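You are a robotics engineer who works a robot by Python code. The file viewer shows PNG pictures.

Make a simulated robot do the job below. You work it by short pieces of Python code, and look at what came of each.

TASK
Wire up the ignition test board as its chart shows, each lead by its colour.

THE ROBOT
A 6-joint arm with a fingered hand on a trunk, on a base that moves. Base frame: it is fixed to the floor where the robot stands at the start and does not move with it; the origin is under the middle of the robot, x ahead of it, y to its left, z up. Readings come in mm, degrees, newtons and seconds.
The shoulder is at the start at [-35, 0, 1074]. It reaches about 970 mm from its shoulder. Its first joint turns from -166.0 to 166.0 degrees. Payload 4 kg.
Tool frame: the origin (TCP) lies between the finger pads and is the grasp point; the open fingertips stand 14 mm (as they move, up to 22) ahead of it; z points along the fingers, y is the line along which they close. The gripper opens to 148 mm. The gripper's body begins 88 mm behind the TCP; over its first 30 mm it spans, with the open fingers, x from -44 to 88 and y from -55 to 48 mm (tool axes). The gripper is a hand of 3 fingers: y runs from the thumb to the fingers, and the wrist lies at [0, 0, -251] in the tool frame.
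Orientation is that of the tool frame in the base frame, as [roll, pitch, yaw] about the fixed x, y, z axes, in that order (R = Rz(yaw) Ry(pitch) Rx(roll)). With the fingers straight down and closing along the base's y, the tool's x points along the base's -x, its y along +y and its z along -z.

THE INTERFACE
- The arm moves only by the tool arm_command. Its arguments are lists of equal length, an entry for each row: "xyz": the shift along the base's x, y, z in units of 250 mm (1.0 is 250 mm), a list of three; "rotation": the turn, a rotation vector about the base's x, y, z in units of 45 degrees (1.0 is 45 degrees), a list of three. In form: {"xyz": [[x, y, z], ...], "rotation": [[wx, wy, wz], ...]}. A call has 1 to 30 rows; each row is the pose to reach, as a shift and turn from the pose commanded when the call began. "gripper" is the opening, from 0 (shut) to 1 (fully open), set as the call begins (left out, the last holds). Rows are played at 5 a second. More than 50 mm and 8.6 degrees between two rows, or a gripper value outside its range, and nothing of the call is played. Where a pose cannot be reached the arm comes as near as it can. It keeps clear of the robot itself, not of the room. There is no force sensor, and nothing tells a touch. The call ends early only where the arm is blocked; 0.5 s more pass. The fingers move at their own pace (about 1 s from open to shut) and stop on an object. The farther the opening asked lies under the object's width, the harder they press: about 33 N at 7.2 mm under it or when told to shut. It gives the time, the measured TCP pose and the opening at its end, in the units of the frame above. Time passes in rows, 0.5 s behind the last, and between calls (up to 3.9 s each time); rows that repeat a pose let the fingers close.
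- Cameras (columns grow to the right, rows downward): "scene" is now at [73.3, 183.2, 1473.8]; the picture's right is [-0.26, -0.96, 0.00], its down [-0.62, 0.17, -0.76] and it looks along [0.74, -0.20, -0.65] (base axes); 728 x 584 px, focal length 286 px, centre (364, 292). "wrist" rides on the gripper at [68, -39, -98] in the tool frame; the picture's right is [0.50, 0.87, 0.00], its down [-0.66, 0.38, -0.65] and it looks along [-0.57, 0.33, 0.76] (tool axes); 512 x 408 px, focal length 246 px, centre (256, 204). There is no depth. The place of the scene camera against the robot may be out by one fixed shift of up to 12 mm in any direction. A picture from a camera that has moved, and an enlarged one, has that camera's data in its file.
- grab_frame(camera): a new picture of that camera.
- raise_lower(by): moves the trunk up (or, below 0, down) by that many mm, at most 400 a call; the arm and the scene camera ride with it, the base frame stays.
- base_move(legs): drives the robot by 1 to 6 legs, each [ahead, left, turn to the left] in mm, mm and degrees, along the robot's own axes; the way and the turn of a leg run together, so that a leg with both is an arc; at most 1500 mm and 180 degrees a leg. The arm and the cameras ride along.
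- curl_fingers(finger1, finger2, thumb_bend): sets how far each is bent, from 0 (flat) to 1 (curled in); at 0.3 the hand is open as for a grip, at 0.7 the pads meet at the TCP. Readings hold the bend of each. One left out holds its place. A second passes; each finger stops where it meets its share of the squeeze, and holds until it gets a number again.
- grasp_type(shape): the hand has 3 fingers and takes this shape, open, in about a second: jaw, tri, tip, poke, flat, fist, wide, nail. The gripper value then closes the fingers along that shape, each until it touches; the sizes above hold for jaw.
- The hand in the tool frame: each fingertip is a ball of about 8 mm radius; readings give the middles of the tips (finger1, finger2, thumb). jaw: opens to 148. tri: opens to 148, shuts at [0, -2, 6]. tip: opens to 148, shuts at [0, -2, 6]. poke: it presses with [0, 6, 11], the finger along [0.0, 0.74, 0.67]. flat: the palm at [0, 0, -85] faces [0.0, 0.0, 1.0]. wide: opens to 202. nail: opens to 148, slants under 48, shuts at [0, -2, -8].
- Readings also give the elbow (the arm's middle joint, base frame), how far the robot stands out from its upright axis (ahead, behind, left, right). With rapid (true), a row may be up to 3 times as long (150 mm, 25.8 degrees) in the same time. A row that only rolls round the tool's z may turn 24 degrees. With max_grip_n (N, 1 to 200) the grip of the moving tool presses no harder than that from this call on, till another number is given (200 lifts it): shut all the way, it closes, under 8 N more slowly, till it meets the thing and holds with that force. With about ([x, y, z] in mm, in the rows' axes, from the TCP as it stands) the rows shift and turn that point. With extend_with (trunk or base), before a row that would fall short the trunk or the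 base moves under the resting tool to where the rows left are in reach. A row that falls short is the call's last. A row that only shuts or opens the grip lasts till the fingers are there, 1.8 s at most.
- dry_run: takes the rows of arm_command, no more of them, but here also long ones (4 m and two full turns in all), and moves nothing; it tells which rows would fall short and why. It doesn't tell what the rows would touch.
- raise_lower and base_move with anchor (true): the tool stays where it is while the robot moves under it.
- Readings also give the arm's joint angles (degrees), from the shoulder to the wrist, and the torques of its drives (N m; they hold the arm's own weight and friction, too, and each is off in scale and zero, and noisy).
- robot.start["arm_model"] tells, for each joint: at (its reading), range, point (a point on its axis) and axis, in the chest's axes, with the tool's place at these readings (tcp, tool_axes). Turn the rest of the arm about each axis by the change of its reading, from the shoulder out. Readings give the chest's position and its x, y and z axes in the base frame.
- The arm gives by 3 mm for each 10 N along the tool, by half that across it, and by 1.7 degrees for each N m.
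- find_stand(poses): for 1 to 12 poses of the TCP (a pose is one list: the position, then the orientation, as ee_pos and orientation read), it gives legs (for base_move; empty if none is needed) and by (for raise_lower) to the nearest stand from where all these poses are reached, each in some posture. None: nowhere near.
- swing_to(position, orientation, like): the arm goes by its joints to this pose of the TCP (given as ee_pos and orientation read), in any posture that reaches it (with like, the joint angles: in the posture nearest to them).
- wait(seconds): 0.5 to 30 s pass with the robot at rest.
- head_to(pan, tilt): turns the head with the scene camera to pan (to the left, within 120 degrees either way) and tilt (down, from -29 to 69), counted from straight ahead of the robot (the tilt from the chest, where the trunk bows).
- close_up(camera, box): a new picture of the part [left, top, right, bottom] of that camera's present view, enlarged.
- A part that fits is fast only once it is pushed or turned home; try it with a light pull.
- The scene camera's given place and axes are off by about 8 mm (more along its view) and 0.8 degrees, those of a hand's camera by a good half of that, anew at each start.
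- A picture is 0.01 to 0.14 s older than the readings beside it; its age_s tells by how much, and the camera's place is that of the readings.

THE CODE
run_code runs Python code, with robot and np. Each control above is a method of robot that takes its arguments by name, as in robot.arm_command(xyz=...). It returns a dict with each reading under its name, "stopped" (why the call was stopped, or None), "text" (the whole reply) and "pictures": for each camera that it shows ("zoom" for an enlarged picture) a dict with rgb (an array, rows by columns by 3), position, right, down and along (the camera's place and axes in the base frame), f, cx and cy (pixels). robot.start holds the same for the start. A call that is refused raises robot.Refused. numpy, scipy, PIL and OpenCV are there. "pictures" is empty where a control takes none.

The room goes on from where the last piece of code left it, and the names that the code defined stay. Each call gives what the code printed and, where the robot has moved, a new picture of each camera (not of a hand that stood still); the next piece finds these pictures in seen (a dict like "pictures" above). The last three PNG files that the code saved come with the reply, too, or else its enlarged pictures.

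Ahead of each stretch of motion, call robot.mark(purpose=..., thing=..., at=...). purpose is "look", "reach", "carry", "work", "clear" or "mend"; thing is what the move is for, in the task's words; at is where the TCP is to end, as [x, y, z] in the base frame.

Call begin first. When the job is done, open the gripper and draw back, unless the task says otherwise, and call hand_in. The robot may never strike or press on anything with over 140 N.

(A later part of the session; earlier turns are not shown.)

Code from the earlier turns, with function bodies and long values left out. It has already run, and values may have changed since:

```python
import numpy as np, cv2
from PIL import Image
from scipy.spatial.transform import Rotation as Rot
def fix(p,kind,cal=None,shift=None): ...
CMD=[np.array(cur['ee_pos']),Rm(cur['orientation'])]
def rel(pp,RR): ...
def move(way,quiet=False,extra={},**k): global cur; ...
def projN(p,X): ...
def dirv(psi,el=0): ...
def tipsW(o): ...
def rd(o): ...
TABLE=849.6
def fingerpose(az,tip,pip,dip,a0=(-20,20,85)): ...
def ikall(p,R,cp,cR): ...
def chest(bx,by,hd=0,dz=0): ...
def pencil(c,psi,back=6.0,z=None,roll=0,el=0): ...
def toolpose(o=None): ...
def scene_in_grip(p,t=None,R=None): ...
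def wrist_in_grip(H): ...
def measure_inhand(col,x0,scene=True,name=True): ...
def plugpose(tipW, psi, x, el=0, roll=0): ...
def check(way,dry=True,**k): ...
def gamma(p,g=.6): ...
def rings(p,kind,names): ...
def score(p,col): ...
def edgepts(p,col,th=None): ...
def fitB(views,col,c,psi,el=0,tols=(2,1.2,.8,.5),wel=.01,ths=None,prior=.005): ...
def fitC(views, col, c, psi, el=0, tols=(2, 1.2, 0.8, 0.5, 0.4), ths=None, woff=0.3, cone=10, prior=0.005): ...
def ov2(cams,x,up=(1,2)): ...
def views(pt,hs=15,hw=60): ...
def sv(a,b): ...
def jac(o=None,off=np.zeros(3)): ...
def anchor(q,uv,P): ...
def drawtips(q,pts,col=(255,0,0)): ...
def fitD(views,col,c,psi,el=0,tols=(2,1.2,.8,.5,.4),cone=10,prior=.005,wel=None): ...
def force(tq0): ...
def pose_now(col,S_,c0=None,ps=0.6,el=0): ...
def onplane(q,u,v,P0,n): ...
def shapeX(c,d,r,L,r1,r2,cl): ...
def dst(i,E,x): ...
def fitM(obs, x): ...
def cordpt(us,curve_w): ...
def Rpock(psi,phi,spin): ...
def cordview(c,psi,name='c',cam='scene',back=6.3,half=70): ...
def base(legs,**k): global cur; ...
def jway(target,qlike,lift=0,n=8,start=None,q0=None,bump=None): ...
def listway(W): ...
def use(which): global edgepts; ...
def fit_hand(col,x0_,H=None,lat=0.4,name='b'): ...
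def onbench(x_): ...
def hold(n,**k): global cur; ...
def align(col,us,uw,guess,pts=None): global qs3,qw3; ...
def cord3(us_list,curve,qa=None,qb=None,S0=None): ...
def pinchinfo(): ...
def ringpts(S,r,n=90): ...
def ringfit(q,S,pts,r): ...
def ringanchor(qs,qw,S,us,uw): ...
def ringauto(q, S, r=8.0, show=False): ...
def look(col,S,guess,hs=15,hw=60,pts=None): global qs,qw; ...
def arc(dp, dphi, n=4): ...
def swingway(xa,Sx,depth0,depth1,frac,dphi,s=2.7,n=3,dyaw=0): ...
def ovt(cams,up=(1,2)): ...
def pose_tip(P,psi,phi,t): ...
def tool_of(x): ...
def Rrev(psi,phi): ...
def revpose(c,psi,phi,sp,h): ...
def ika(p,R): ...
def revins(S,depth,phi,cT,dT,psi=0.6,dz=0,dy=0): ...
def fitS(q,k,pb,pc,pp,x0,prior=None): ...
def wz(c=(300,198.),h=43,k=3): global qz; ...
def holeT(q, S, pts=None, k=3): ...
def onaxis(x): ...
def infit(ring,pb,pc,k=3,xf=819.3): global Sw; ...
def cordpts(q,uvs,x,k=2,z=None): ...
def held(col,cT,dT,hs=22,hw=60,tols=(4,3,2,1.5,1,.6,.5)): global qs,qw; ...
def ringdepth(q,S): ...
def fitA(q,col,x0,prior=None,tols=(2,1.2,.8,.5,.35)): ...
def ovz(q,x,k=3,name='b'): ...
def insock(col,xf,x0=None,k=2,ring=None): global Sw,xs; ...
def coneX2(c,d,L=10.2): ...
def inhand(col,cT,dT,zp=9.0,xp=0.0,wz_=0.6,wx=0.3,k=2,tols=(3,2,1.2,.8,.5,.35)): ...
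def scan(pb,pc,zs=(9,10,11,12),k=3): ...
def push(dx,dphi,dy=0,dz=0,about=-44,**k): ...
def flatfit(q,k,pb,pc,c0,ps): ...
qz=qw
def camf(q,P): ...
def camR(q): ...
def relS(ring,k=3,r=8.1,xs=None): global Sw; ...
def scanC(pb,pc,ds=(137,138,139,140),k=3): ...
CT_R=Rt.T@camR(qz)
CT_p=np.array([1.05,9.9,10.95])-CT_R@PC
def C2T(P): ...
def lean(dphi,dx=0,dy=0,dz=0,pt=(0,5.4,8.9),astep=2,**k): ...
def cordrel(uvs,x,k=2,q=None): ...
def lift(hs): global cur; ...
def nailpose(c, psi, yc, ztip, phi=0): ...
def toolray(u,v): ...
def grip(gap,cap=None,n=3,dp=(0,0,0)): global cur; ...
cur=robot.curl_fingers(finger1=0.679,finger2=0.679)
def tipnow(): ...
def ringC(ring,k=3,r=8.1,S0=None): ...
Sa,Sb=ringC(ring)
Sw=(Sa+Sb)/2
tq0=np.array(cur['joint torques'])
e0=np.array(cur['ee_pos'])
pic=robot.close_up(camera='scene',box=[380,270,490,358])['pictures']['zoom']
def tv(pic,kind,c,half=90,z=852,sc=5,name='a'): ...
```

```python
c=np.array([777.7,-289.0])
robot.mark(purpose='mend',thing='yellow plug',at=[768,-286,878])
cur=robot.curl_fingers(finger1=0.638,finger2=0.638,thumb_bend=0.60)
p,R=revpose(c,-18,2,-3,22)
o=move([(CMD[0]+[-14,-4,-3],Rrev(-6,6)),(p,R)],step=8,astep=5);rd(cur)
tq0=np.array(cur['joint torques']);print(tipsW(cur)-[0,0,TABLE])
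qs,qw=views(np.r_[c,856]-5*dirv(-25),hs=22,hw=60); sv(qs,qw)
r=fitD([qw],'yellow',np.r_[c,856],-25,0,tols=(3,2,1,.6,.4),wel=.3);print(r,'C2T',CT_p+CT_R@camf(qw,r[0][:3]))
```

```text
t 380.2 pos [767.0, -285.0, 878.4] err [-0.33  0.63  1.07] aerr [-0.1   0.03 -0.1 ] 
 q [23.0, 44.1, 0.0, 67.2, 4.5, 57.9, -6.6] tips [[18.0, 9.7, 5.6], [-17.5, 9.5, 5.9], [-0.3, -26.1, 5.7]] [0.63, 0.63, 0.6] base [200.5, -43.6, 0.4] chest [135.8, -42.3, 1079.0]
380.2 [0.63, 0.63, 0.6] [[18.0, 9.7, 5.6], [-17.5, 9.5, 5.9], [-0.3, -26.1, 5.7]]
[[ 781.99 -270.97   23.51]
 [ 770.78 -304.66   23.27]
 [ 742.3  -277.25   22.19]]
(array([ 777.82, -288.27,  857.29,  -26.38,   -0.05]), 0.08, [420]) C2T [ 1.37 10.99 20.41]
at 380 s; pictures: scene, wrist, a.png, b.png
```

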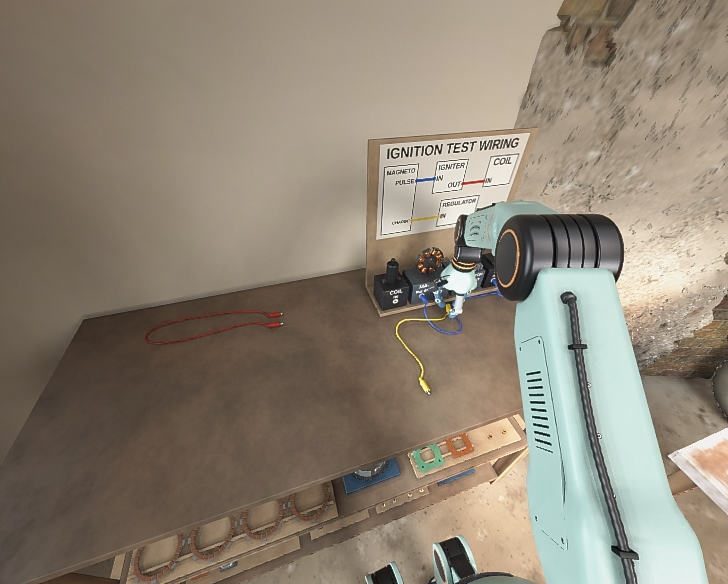

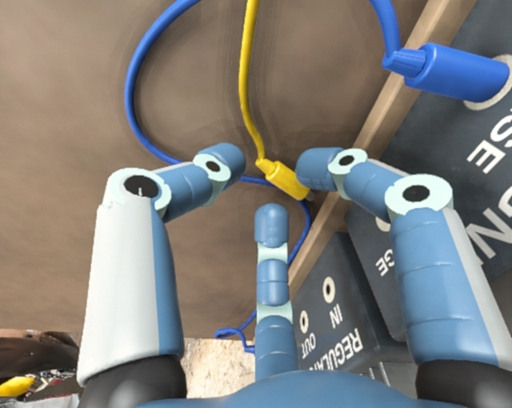

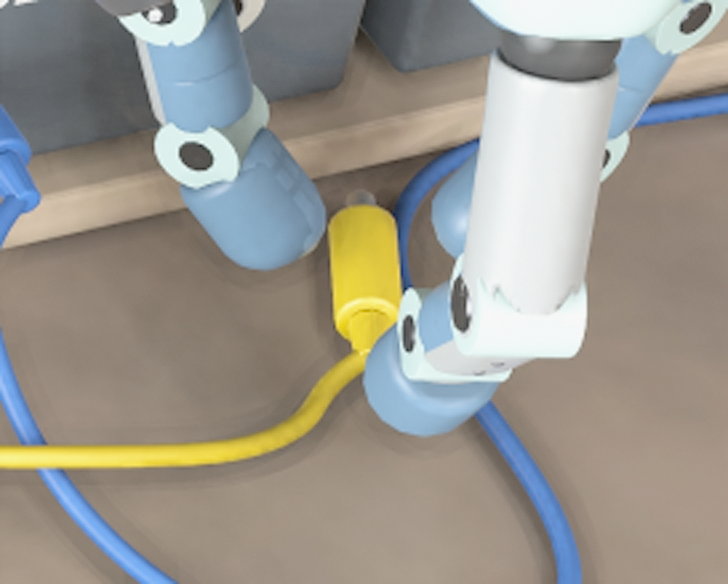

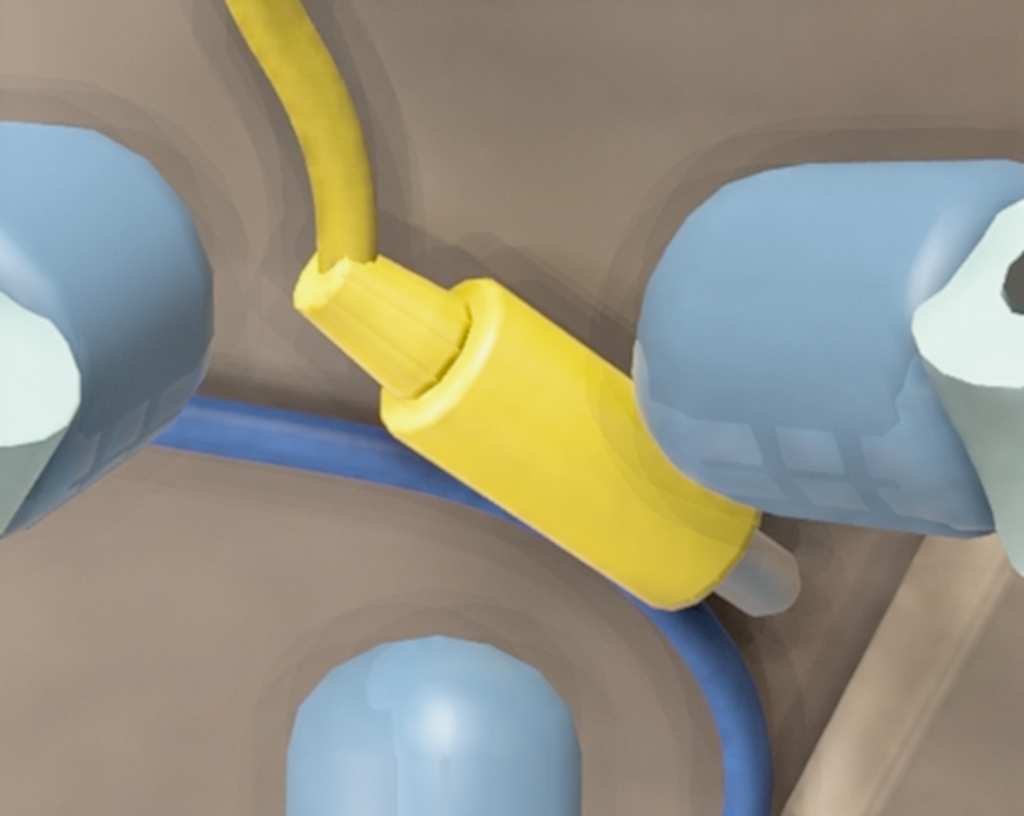

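```python
c=np.array([778.4,-289.1]);ps=-24
p,R=revpose(c,ps,0,-0.5,10.3)
robot.mark(purpose='reach',thing='yellow plug',at=p.round(0).tolist())
o=move([(p+[0,0,5],R),(p-[0,0,0.8],R)],step=3.5,astep=3);print('F',force(tq0));print(tipsW(cur)-[0,0,TABLE])
tq0=np.array(cur['joint torques'])
cur=robot.curl_fingers(finger1=0.681,finger2=0.681);rd(cur)
print(cur['ee_pos'],'F',force(tq0));print(tipsW(cur)-[0,0,TABLE])
wz((282,194),60,3)
```

```text
t 381.7 pos [768.7, -286.6, 865.2] err [-2.21 -0.84  0.1 ] aerr [-0.25 -0.33  0.3 ] 
 q [22.8, 46.6, 0.0, 64.3, 4.3, 59.9, -0.8] tips [[18.3, 12.0, 6.5], [-17.5, 9.5, 5.9], [-0.3, -26.1, 5.7]] [0.63, 0.63, 0.6] base [200.4, -43.6, 0.4] chest [135.7, -41.4, 1079.7]
F [4.1 0.2 0.4]
[[ 787.08 -274.7     9.15]
 [ 770.4  -306.47    9.8 ]
 [ 744.71 -276.41    9.72]]
383.0 [0.65, 0.69, 0.6] [[13.2, 6.9, 7.3], [-10.6, 3.4, 6.4], [-0.3, -26.1, 5.7]]
[772.1, -285.6, 866.7] F [-5.5  0.4 -4.6]
[[ 783.79 -276.35    9.81]
 [ 770.94 -296.69   10.74]
 [ 748.14 -275.32   11.26]]
at 383 s; pictures: scene, wrist, b.png
```

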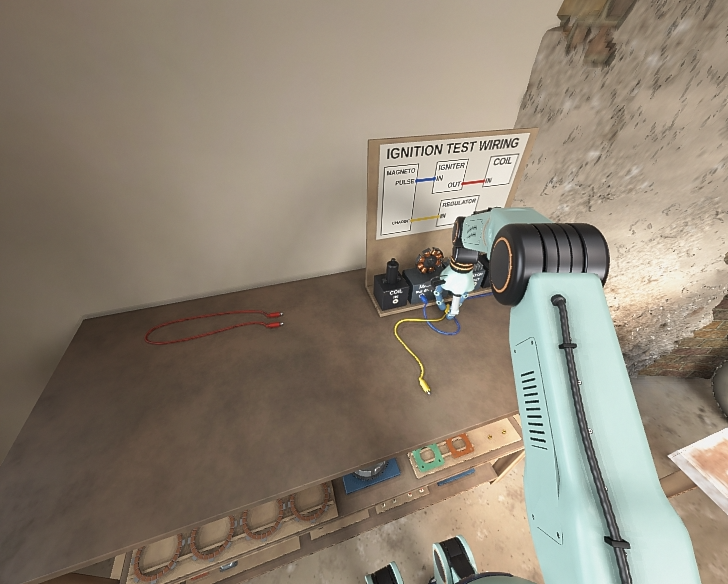

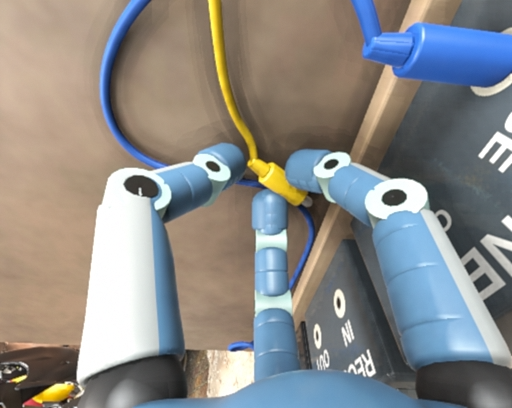

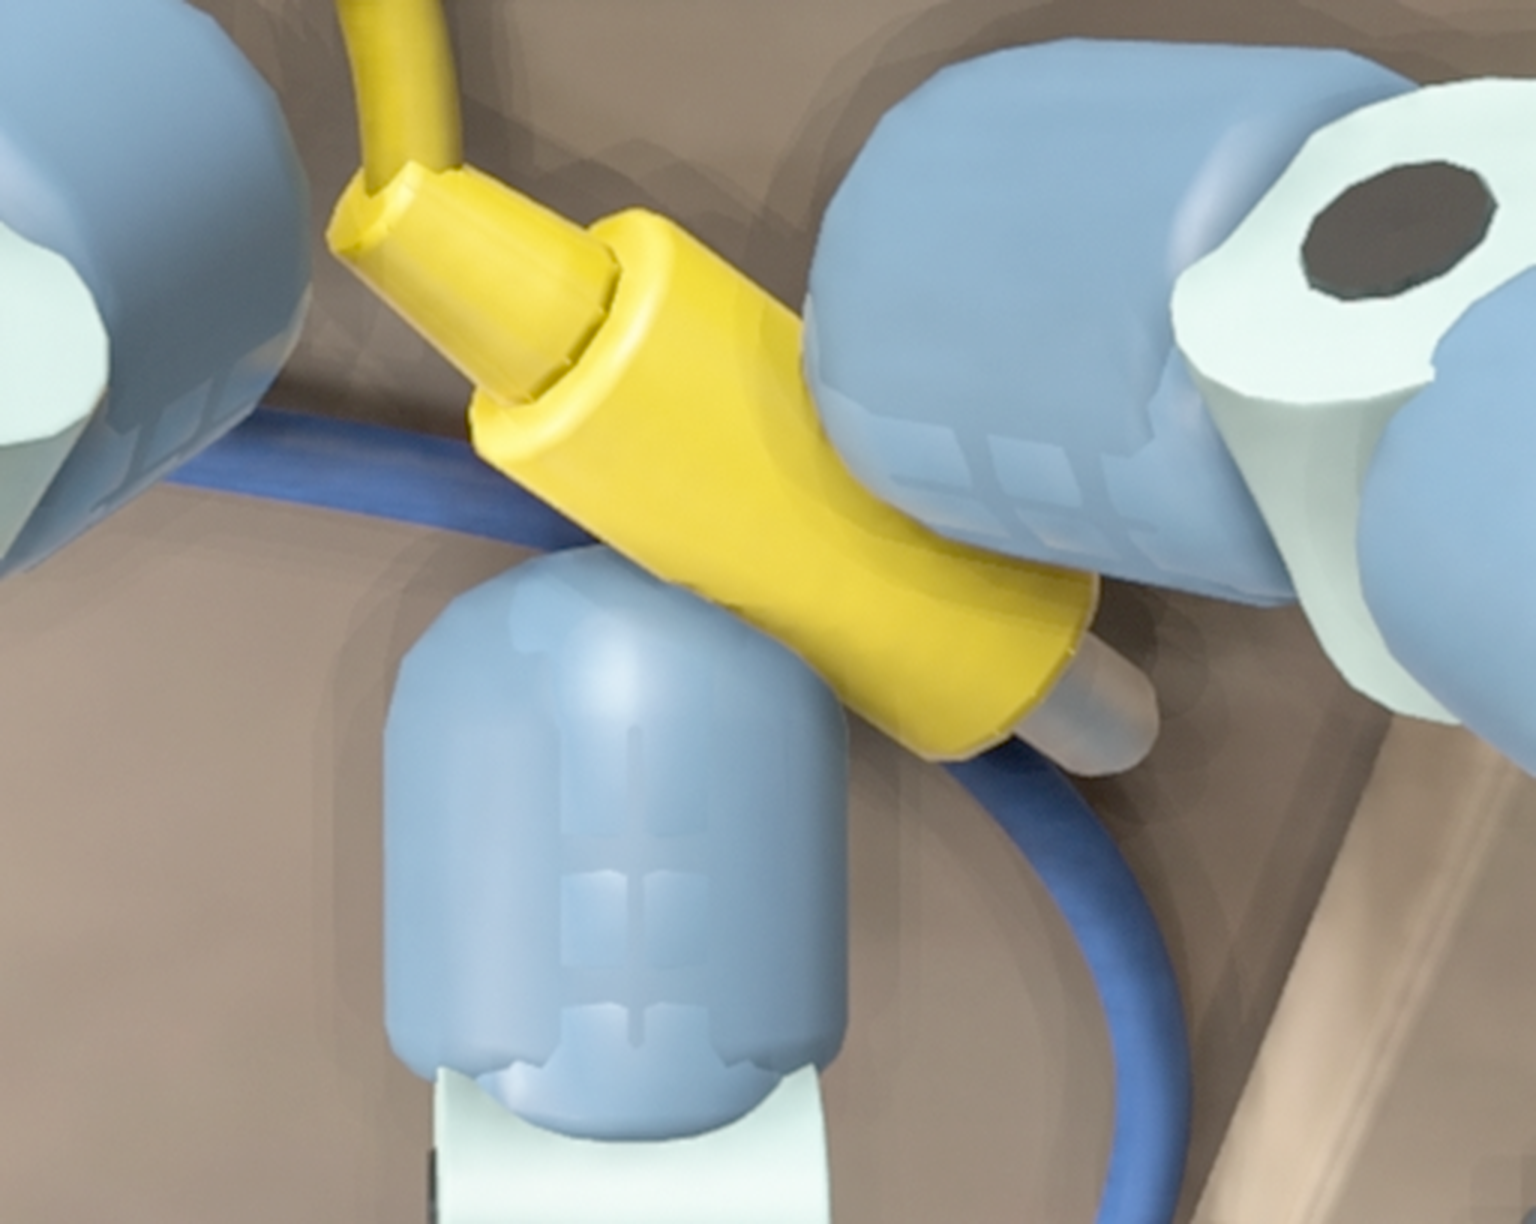

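```python
robot.mark(purpose='carry',thing='yellow plug',at=[764,-284,876])
p0=CMD[0].copy();R=CMD[1].copy()
pp=np.array([p0+d for d in ([0,0,1.5],[0,0,3],[-.5,0,5],[-2,1,8],[-5,2,11])])
x_,r_=rel(pp,Rot.from_matrix([R]*len(pp)));cur=robot.arm_command(xyz=x_,rotation=r_);CMD[0]=pp[-1];rd(cur);print(cur['ee_pos'])
wz((282,194),60,3)
```

```text
384.4 [0.67, 0.69, 0.6] [[9.7, 2.7, 7.9], [-9.6, 5.4, 5.5], [-0.3, -26.1, 5.7]]
[764.9, -284.2, 876.3]
at 384 s; pictures: scene, wrist, b.png
```

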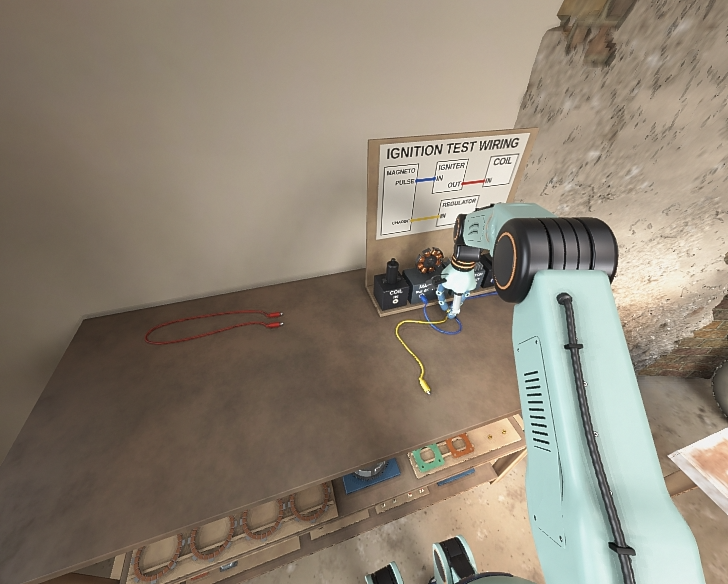

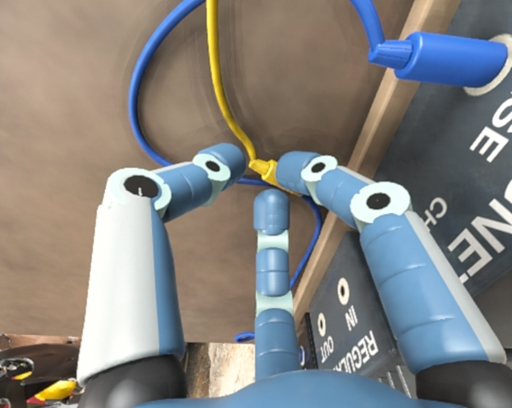

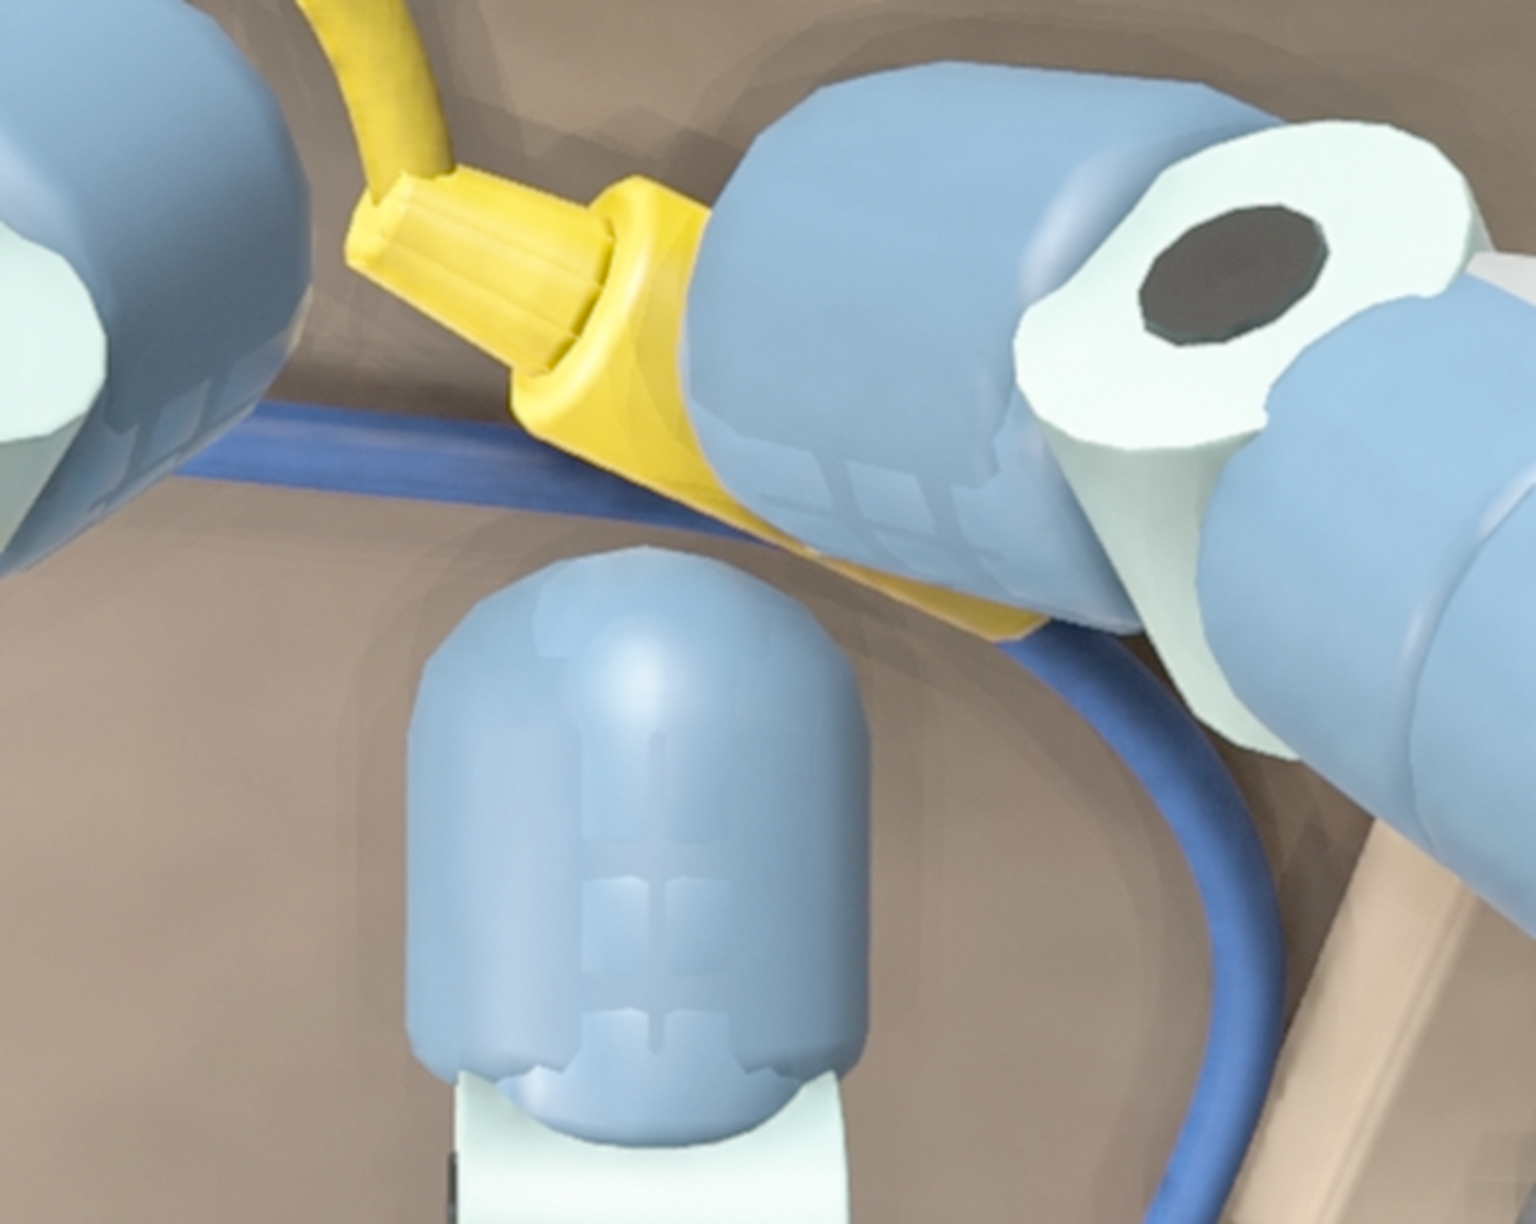

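```python
pb=[(511,375),(514,412),(535,437),(620,473),(720,517),(800,551),(900,596),(990,639),(1015,639),(1042,624),(708,211),(650,179),(625,181),(598,198)]
pc=[(346,245),(350,266),(430,313),(500,353),(462,167),(530,189),(575,204)]
x=flatfit(qz,3,pb,pc,[773,-287],-22);xp=x.copy()
robot.mark(purpose='mend',thing='yellow plug',at=[738,-262,870])
p,R=revpose(xp,xp[3],0,0.5,15.0);print(p)
tq0=np.array(cur['joint torques'])
o=move([(p-[0,0,.6],R)],step=2.5,astep=2);rd(cur);print('F',force(tq0));print(tipsW(cur)-[0,0,TABLE])
wz((282,194),60,3)
```

```text
[ 774.   -287.29  856.09  -22.78   -0.45] 0.17
plug in tool [ 0.9   9.5  20.24] [0.02 1.   0.01] tip above bench 6.310264764111253
[ 767.36 -284.5   870.6 ]
t 385.6 pos [767.0, -285.2, 871.3] err [-0.36 -0.7   1.3 ] aerr [-0.26 -0.11 -0.42] 
 q [22.7, 45.8, 0.0, 64.7, 4.1, 60.4, -1.2] tips [[10.0, 1.7, 8.8], [-11.5, 5.9, 6.4], [-0.3, -26.1, 5.7]] [0.68, 0.68, 0.6] base [200.5, -43.6, 0.4] chest [135.9, -43.2, 1079.2]
385.6 [0.68, 0.68, 0.6] [[10.0, 1.7, 8.8], [-11.5, 5.9, 6.4], [-0.3, -26.1, 5.7]]
F [-0.2 -0.7 -2.1]
[[ 772.52 -276.72   12.87]
 [ 767.9  -298.12   15.36]
 [ 742.9  -275.22   15.91]]
at 386 s; pictures: scene, wrist, b.png
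```

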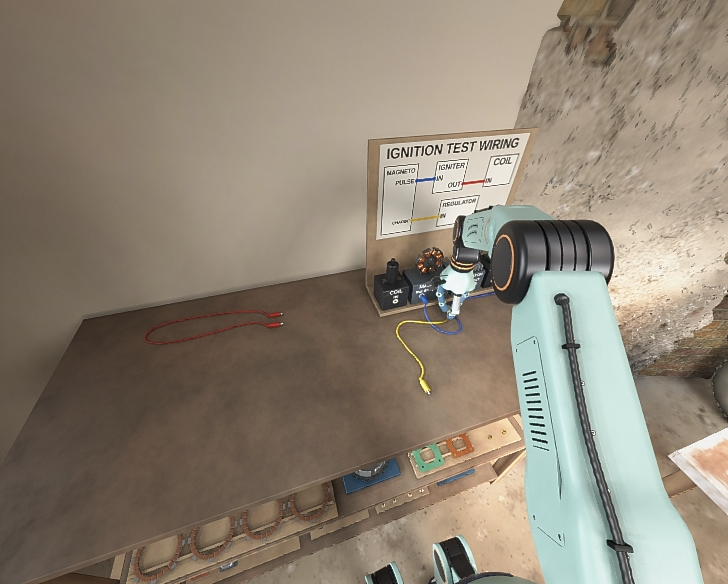

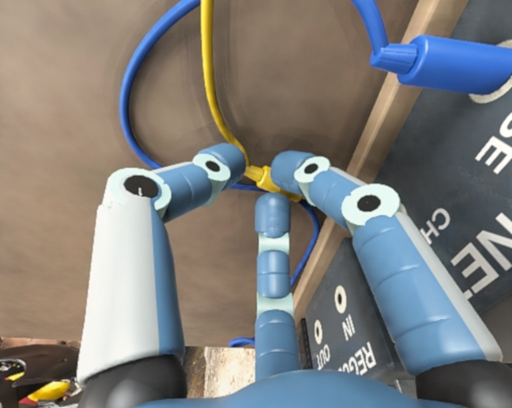

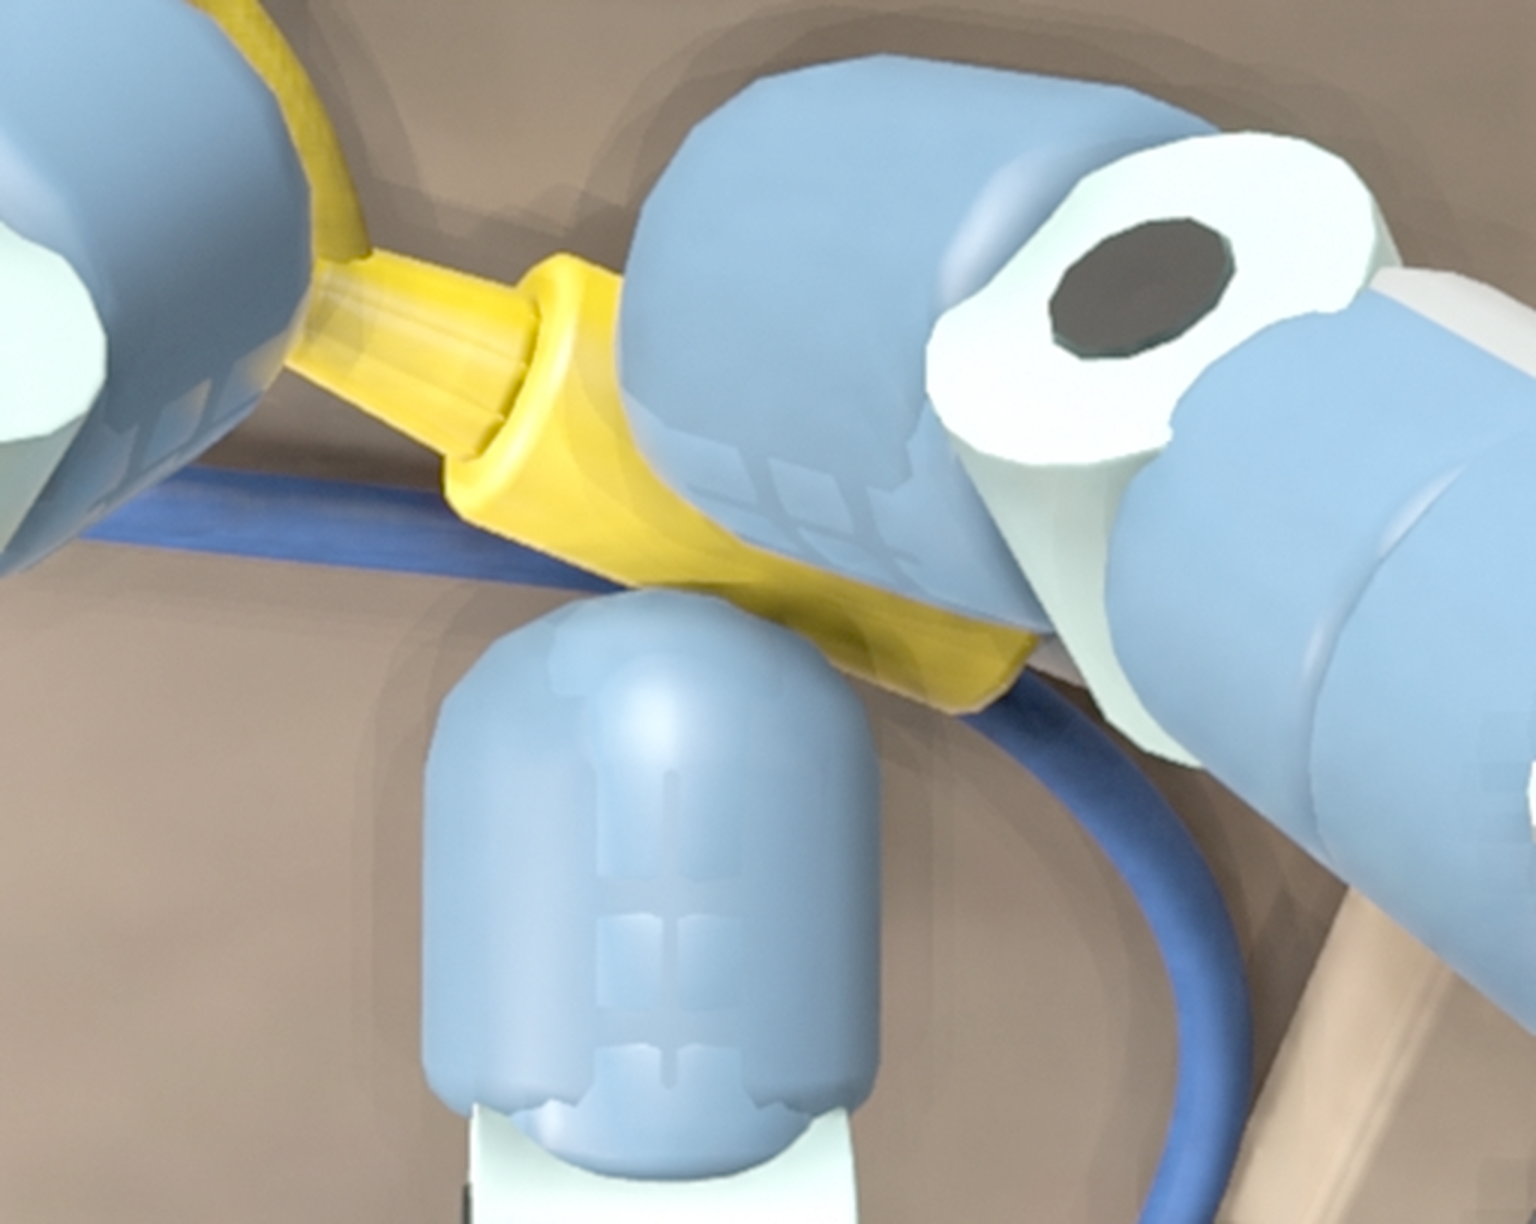

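```python
o=move([(CMD[0]+[-10,11,0],CMD[1]),(CMD[0]+[-32,25,0],CMD[1])],step=6);rd(cur);print('F',force(tq0));print(tipsW(cur)-[0,0,TABLE])
wz((282,194),60,3)
```

```text
t 387.7 pos [734.9, -259.8, 870.6] err [-0.46 -0.3   0.6 ] aerr [-0.3  -0.2  -0.42] 
 q [21.7, 39.5, 0.0, 77.4, 4.2, 53.9, -0.5] tips [[9.0, -1.2, 8.1], [-10.5, 3.4, 6.1], [-0.3, -26.1, 5.7]] [0.69, 0.69, 0.6] base [200.5, -43.6, 0.4] chest [135.9, -43.3, 1079.2]
387.7 [0.69, 0.69, 0.6] [[9.0, -1.2, 8.1], [-10.5, 3.4, 6.1], [-0.3, -26.1, 5.7]]
F [ 0.4  0.  -4.9]
[[ 737.37 -251.1    12.86]
 [ 733.91 -270.82   14.95]
 [ 710.81 -249.82   15.16]]
at 388 s; pictures: scene, wrist, b.png
```

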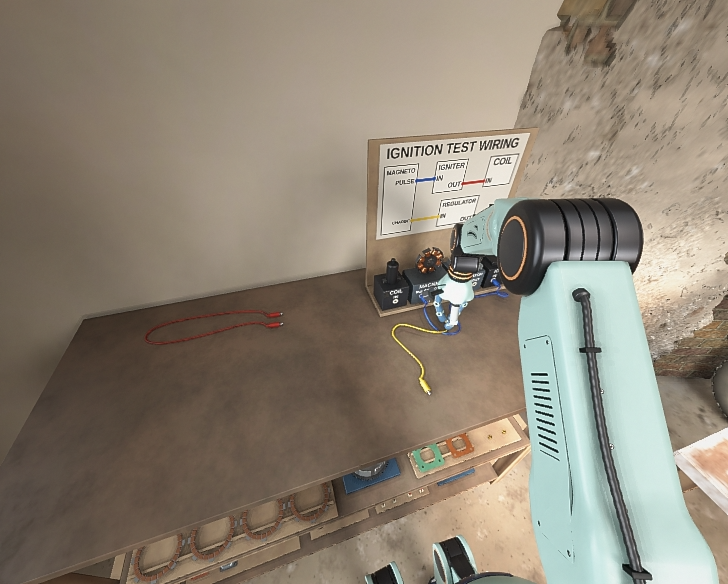

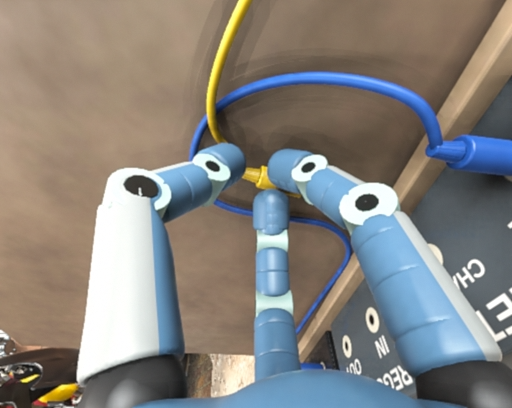

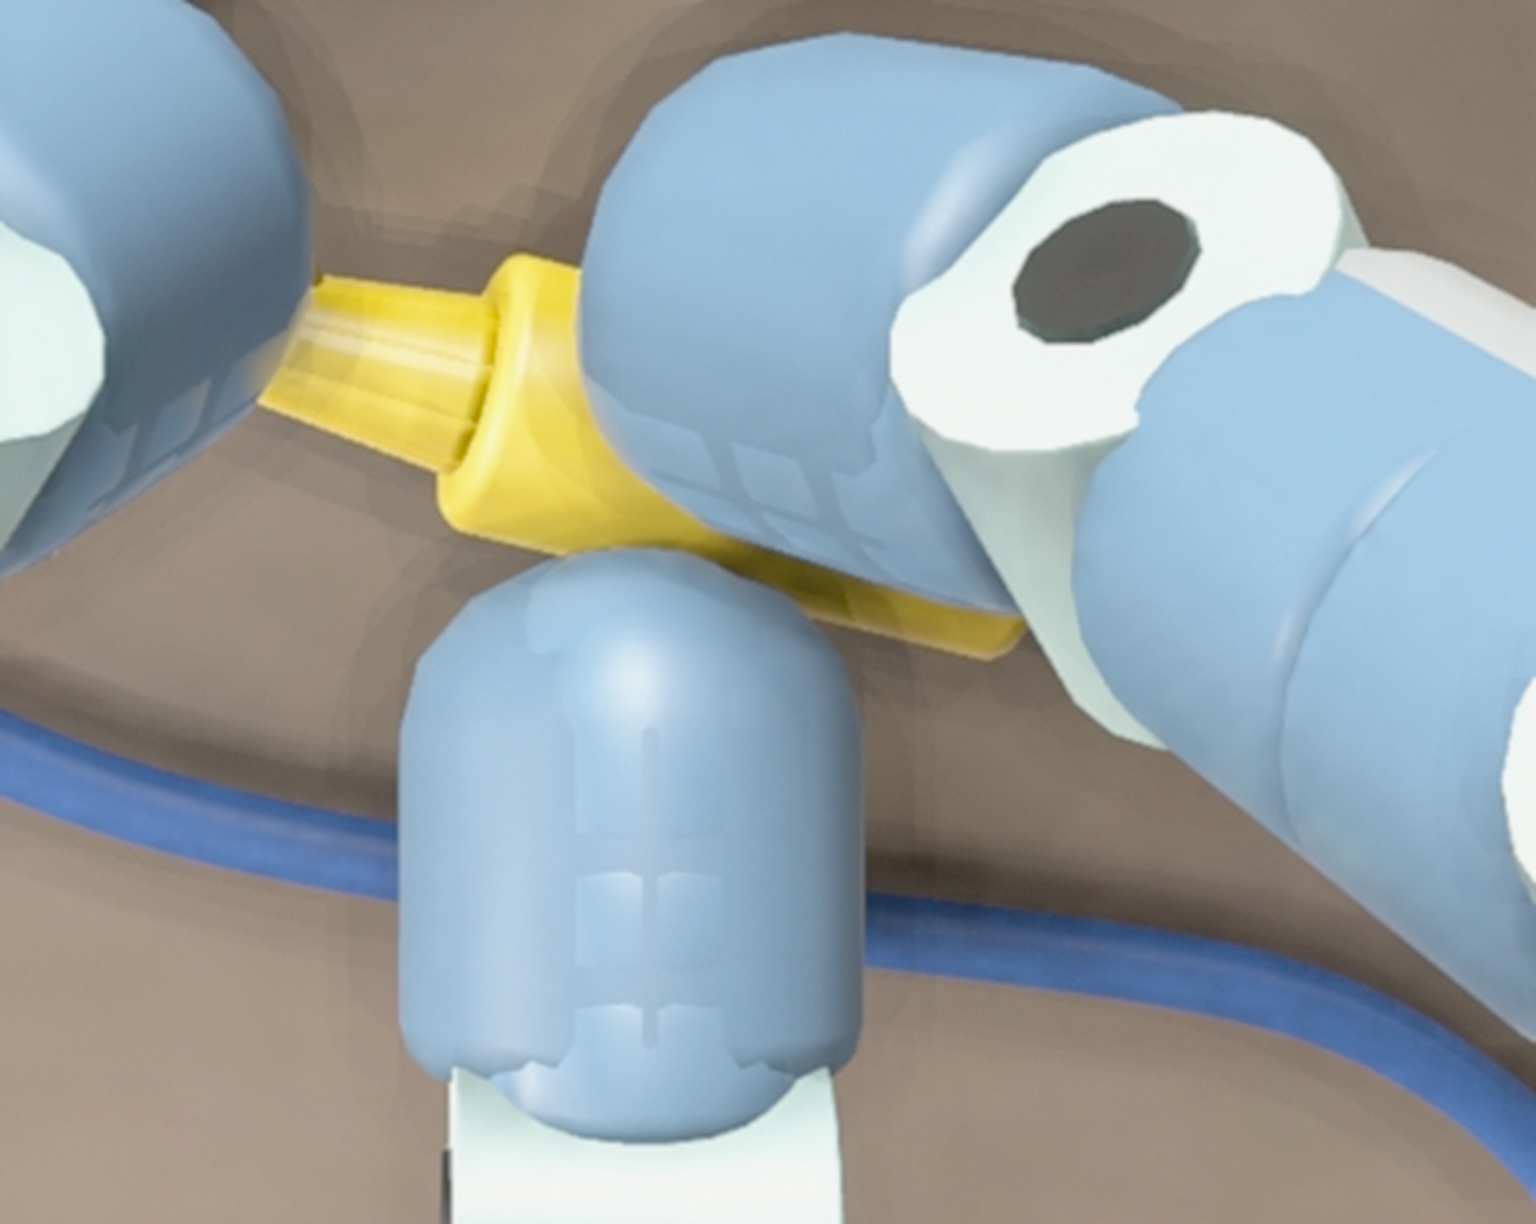

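```python
cur=robot.curl_fingers(finger1=0.645,finger2=0.645);rd(cur);print(cur['ee_pos'])
qs,qw=views(np.array([738,-261,856.]),hs=22,hw=60); sv(qs,qw)
r=fitD([qw],'yellow',np.r_[740,-261,856],-14,0,tols=(4,3,2,1,.6,.4),wel=.3);print(r,'C2T',CT_p+CT_R@camf(qw,r[0][:3]))
tv(robot.close_up(camera='scene',box=[380,285,480,365])['pictures']['zoom'],'scene',[720,-250],half=70,sc=7,name='a')
tv(robot.grab_frame(camera='wrist')['pictures']['wrist'],'wrist',[720,-250],half=70,sc=7,name='c')
```

```text
388.9 [0.63, 0.64, 0.6] [[16.9, 10.9, 6.9], [-16.8, 9.5, 5.7], [-0.3, -26.1, 5.7]]
[734.9, -259.8, 870.3]
(array([ 741.22, -262.56,  856.64,  -12.64,   -0.09]), 0.09, [555]) C2T [-0.5  6.7 13.6]
at 389 s; pictures: scene, wrist, b.png, a.png, c.png
```

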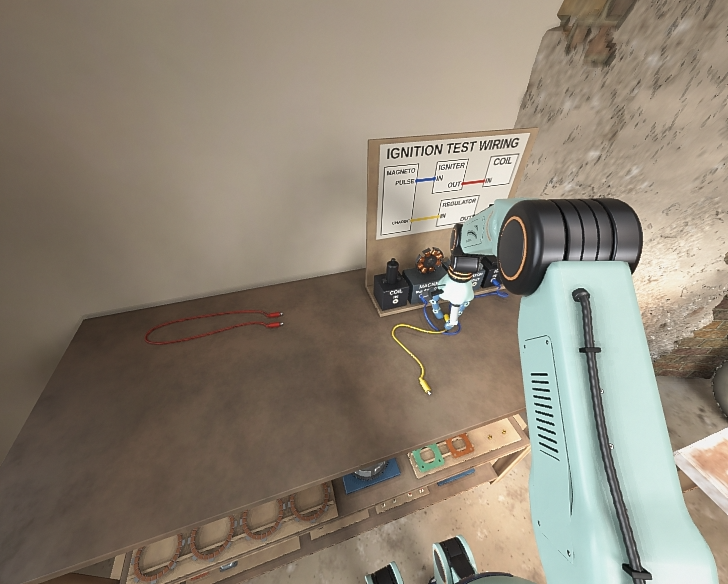

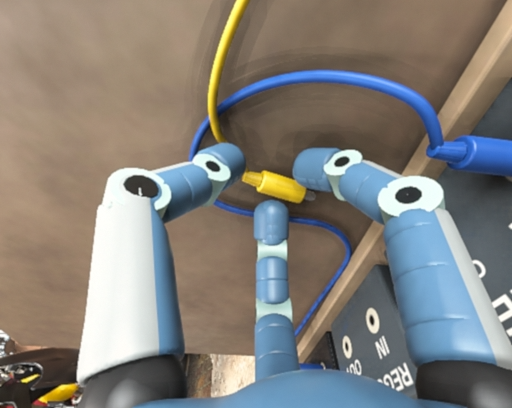

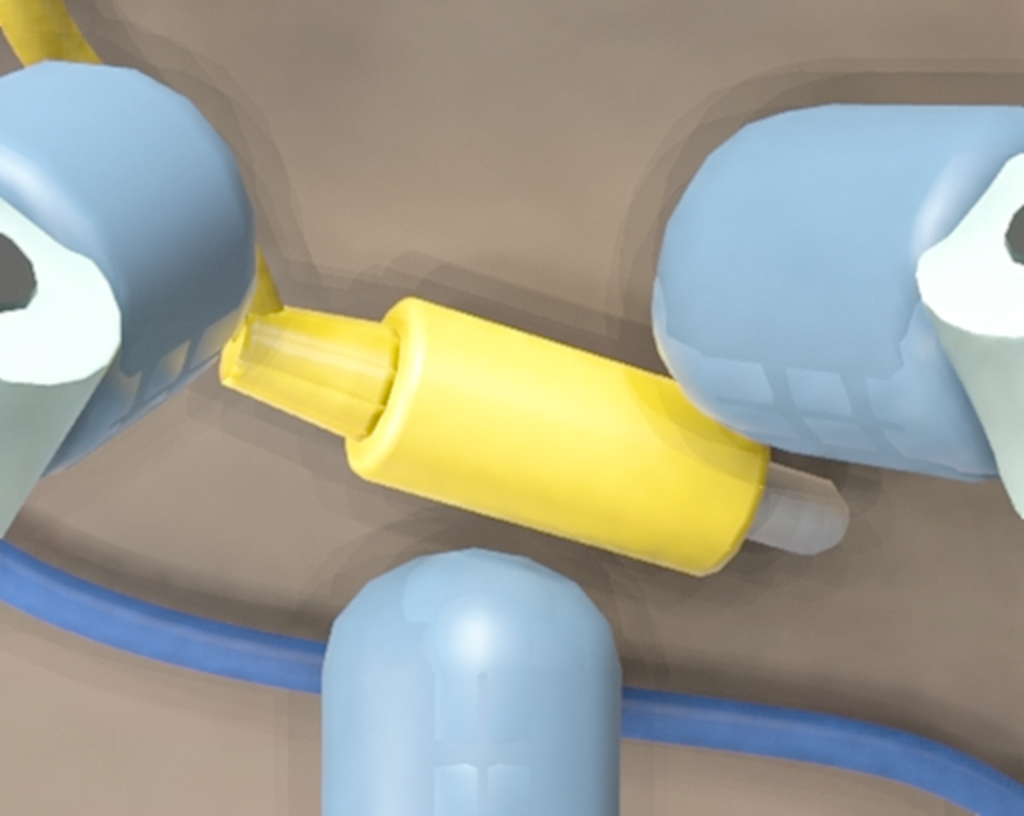

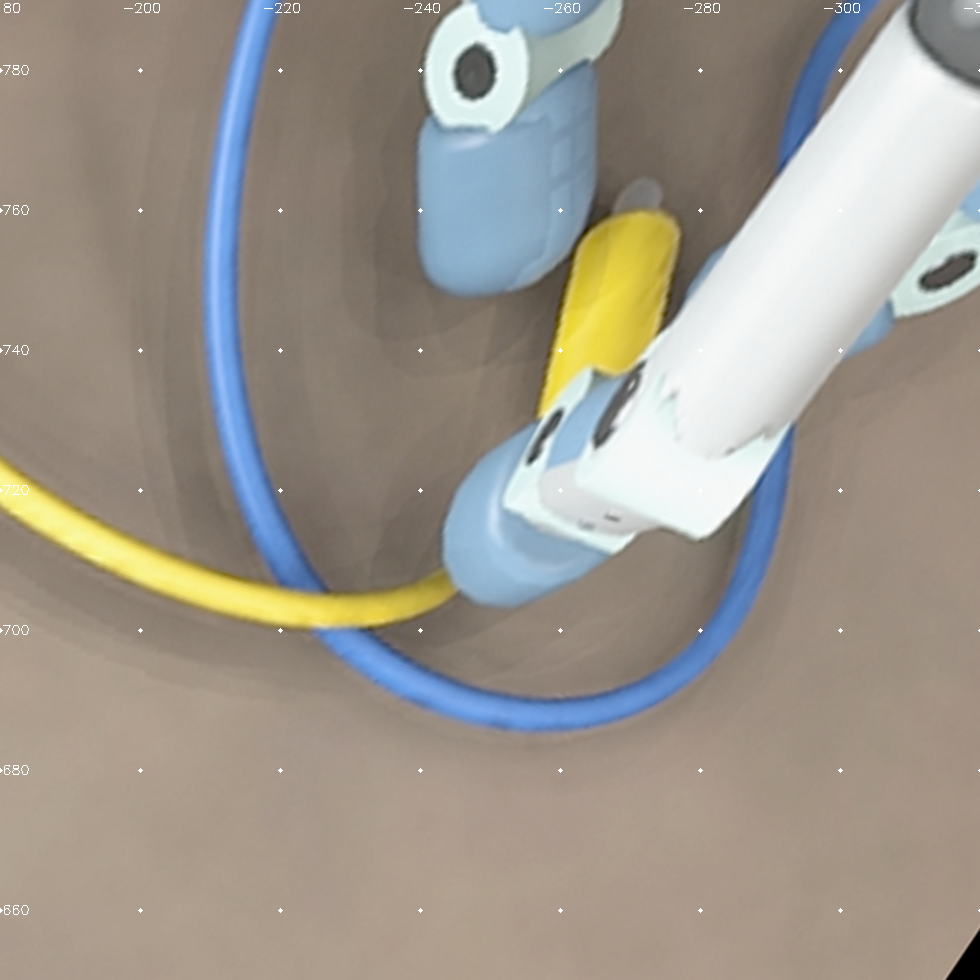

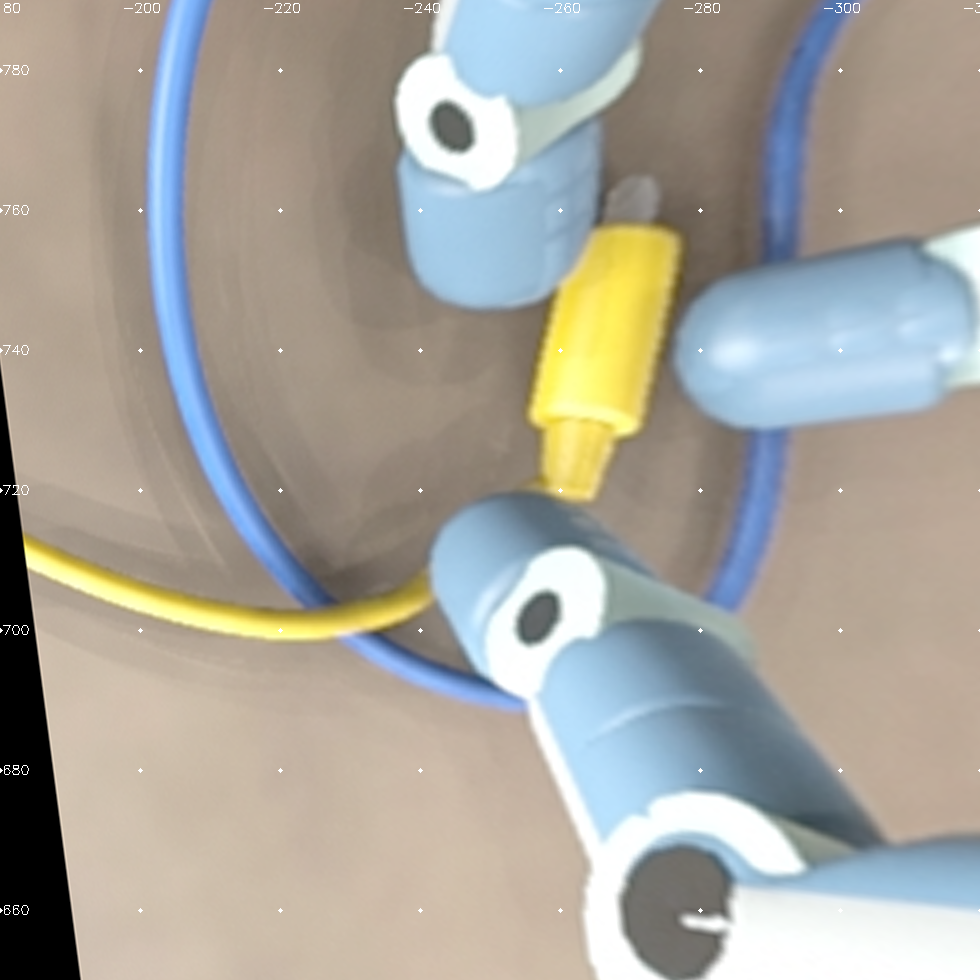

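```python
cur=robot.curl_fingers(thumb_bend=0.56);rd(cur)
c=np.array([741.5,-262.9]);ps=-13
p,R=revpose(c,ps,0,0.0,9.9)
robot.mark(purpose='reach',thing='yellow plug',at=p.round(0).tolist())
o=move([(p+[0,0,2.5],R),(p-[0,0,0.6],R)],step=2.2,astep=3.5);print(tipsW(cur)-[0,0,TABLE])
tq0=np.array(cur['joint torques'])
qs,qw=views(np.r_[c,856.],hs=22,hw=60); sv(qs,qw)
r=fitD([qw],'yellow',np.r_[c,856],ps,0,tols=(3,2,1,.6,.4),wel=.3);print(r,'C2T',CT_p+CT_R@camf(qw,r[0][:3]))
```

```text
389.8 [0.64, 0.64, 0.56] [[16.6, 10.0, 5.3], [-16.8, 9.5, 5.7], [0.3, -33.8, 6.3]]
t 391.3 pos [732.8, -260.9, 866.0] err [-1.2   0.27  1.1 ] aerr [-0.14 -0.17 -0.2 ] 
 q [21.9, 39.8, 0.0, 77.7, 4.3, 53.3, -10.6] tips [[16.6, 10.0, 5.3], [-16.8, 9.5, 5.7], [0.3, -33.8, 6.3]] [0.64, 0.64, 0.56] base [200.5, -43.6, 0.4] chest [136.0, -43.3, 1079.2]
[[ 746.34 -247.04   11.11]
 [ 738.23 -279.44   10.76]
 [ 699.98 -252.91    9.98]]
(array([ 738.11, -263.94,  858.45,  -12.55,   -0.16]), 0.12, [575]) C2T [-0.52  6.84  8.71]
at 392 s; pictures: scene, wrist, a.png, b.png
```

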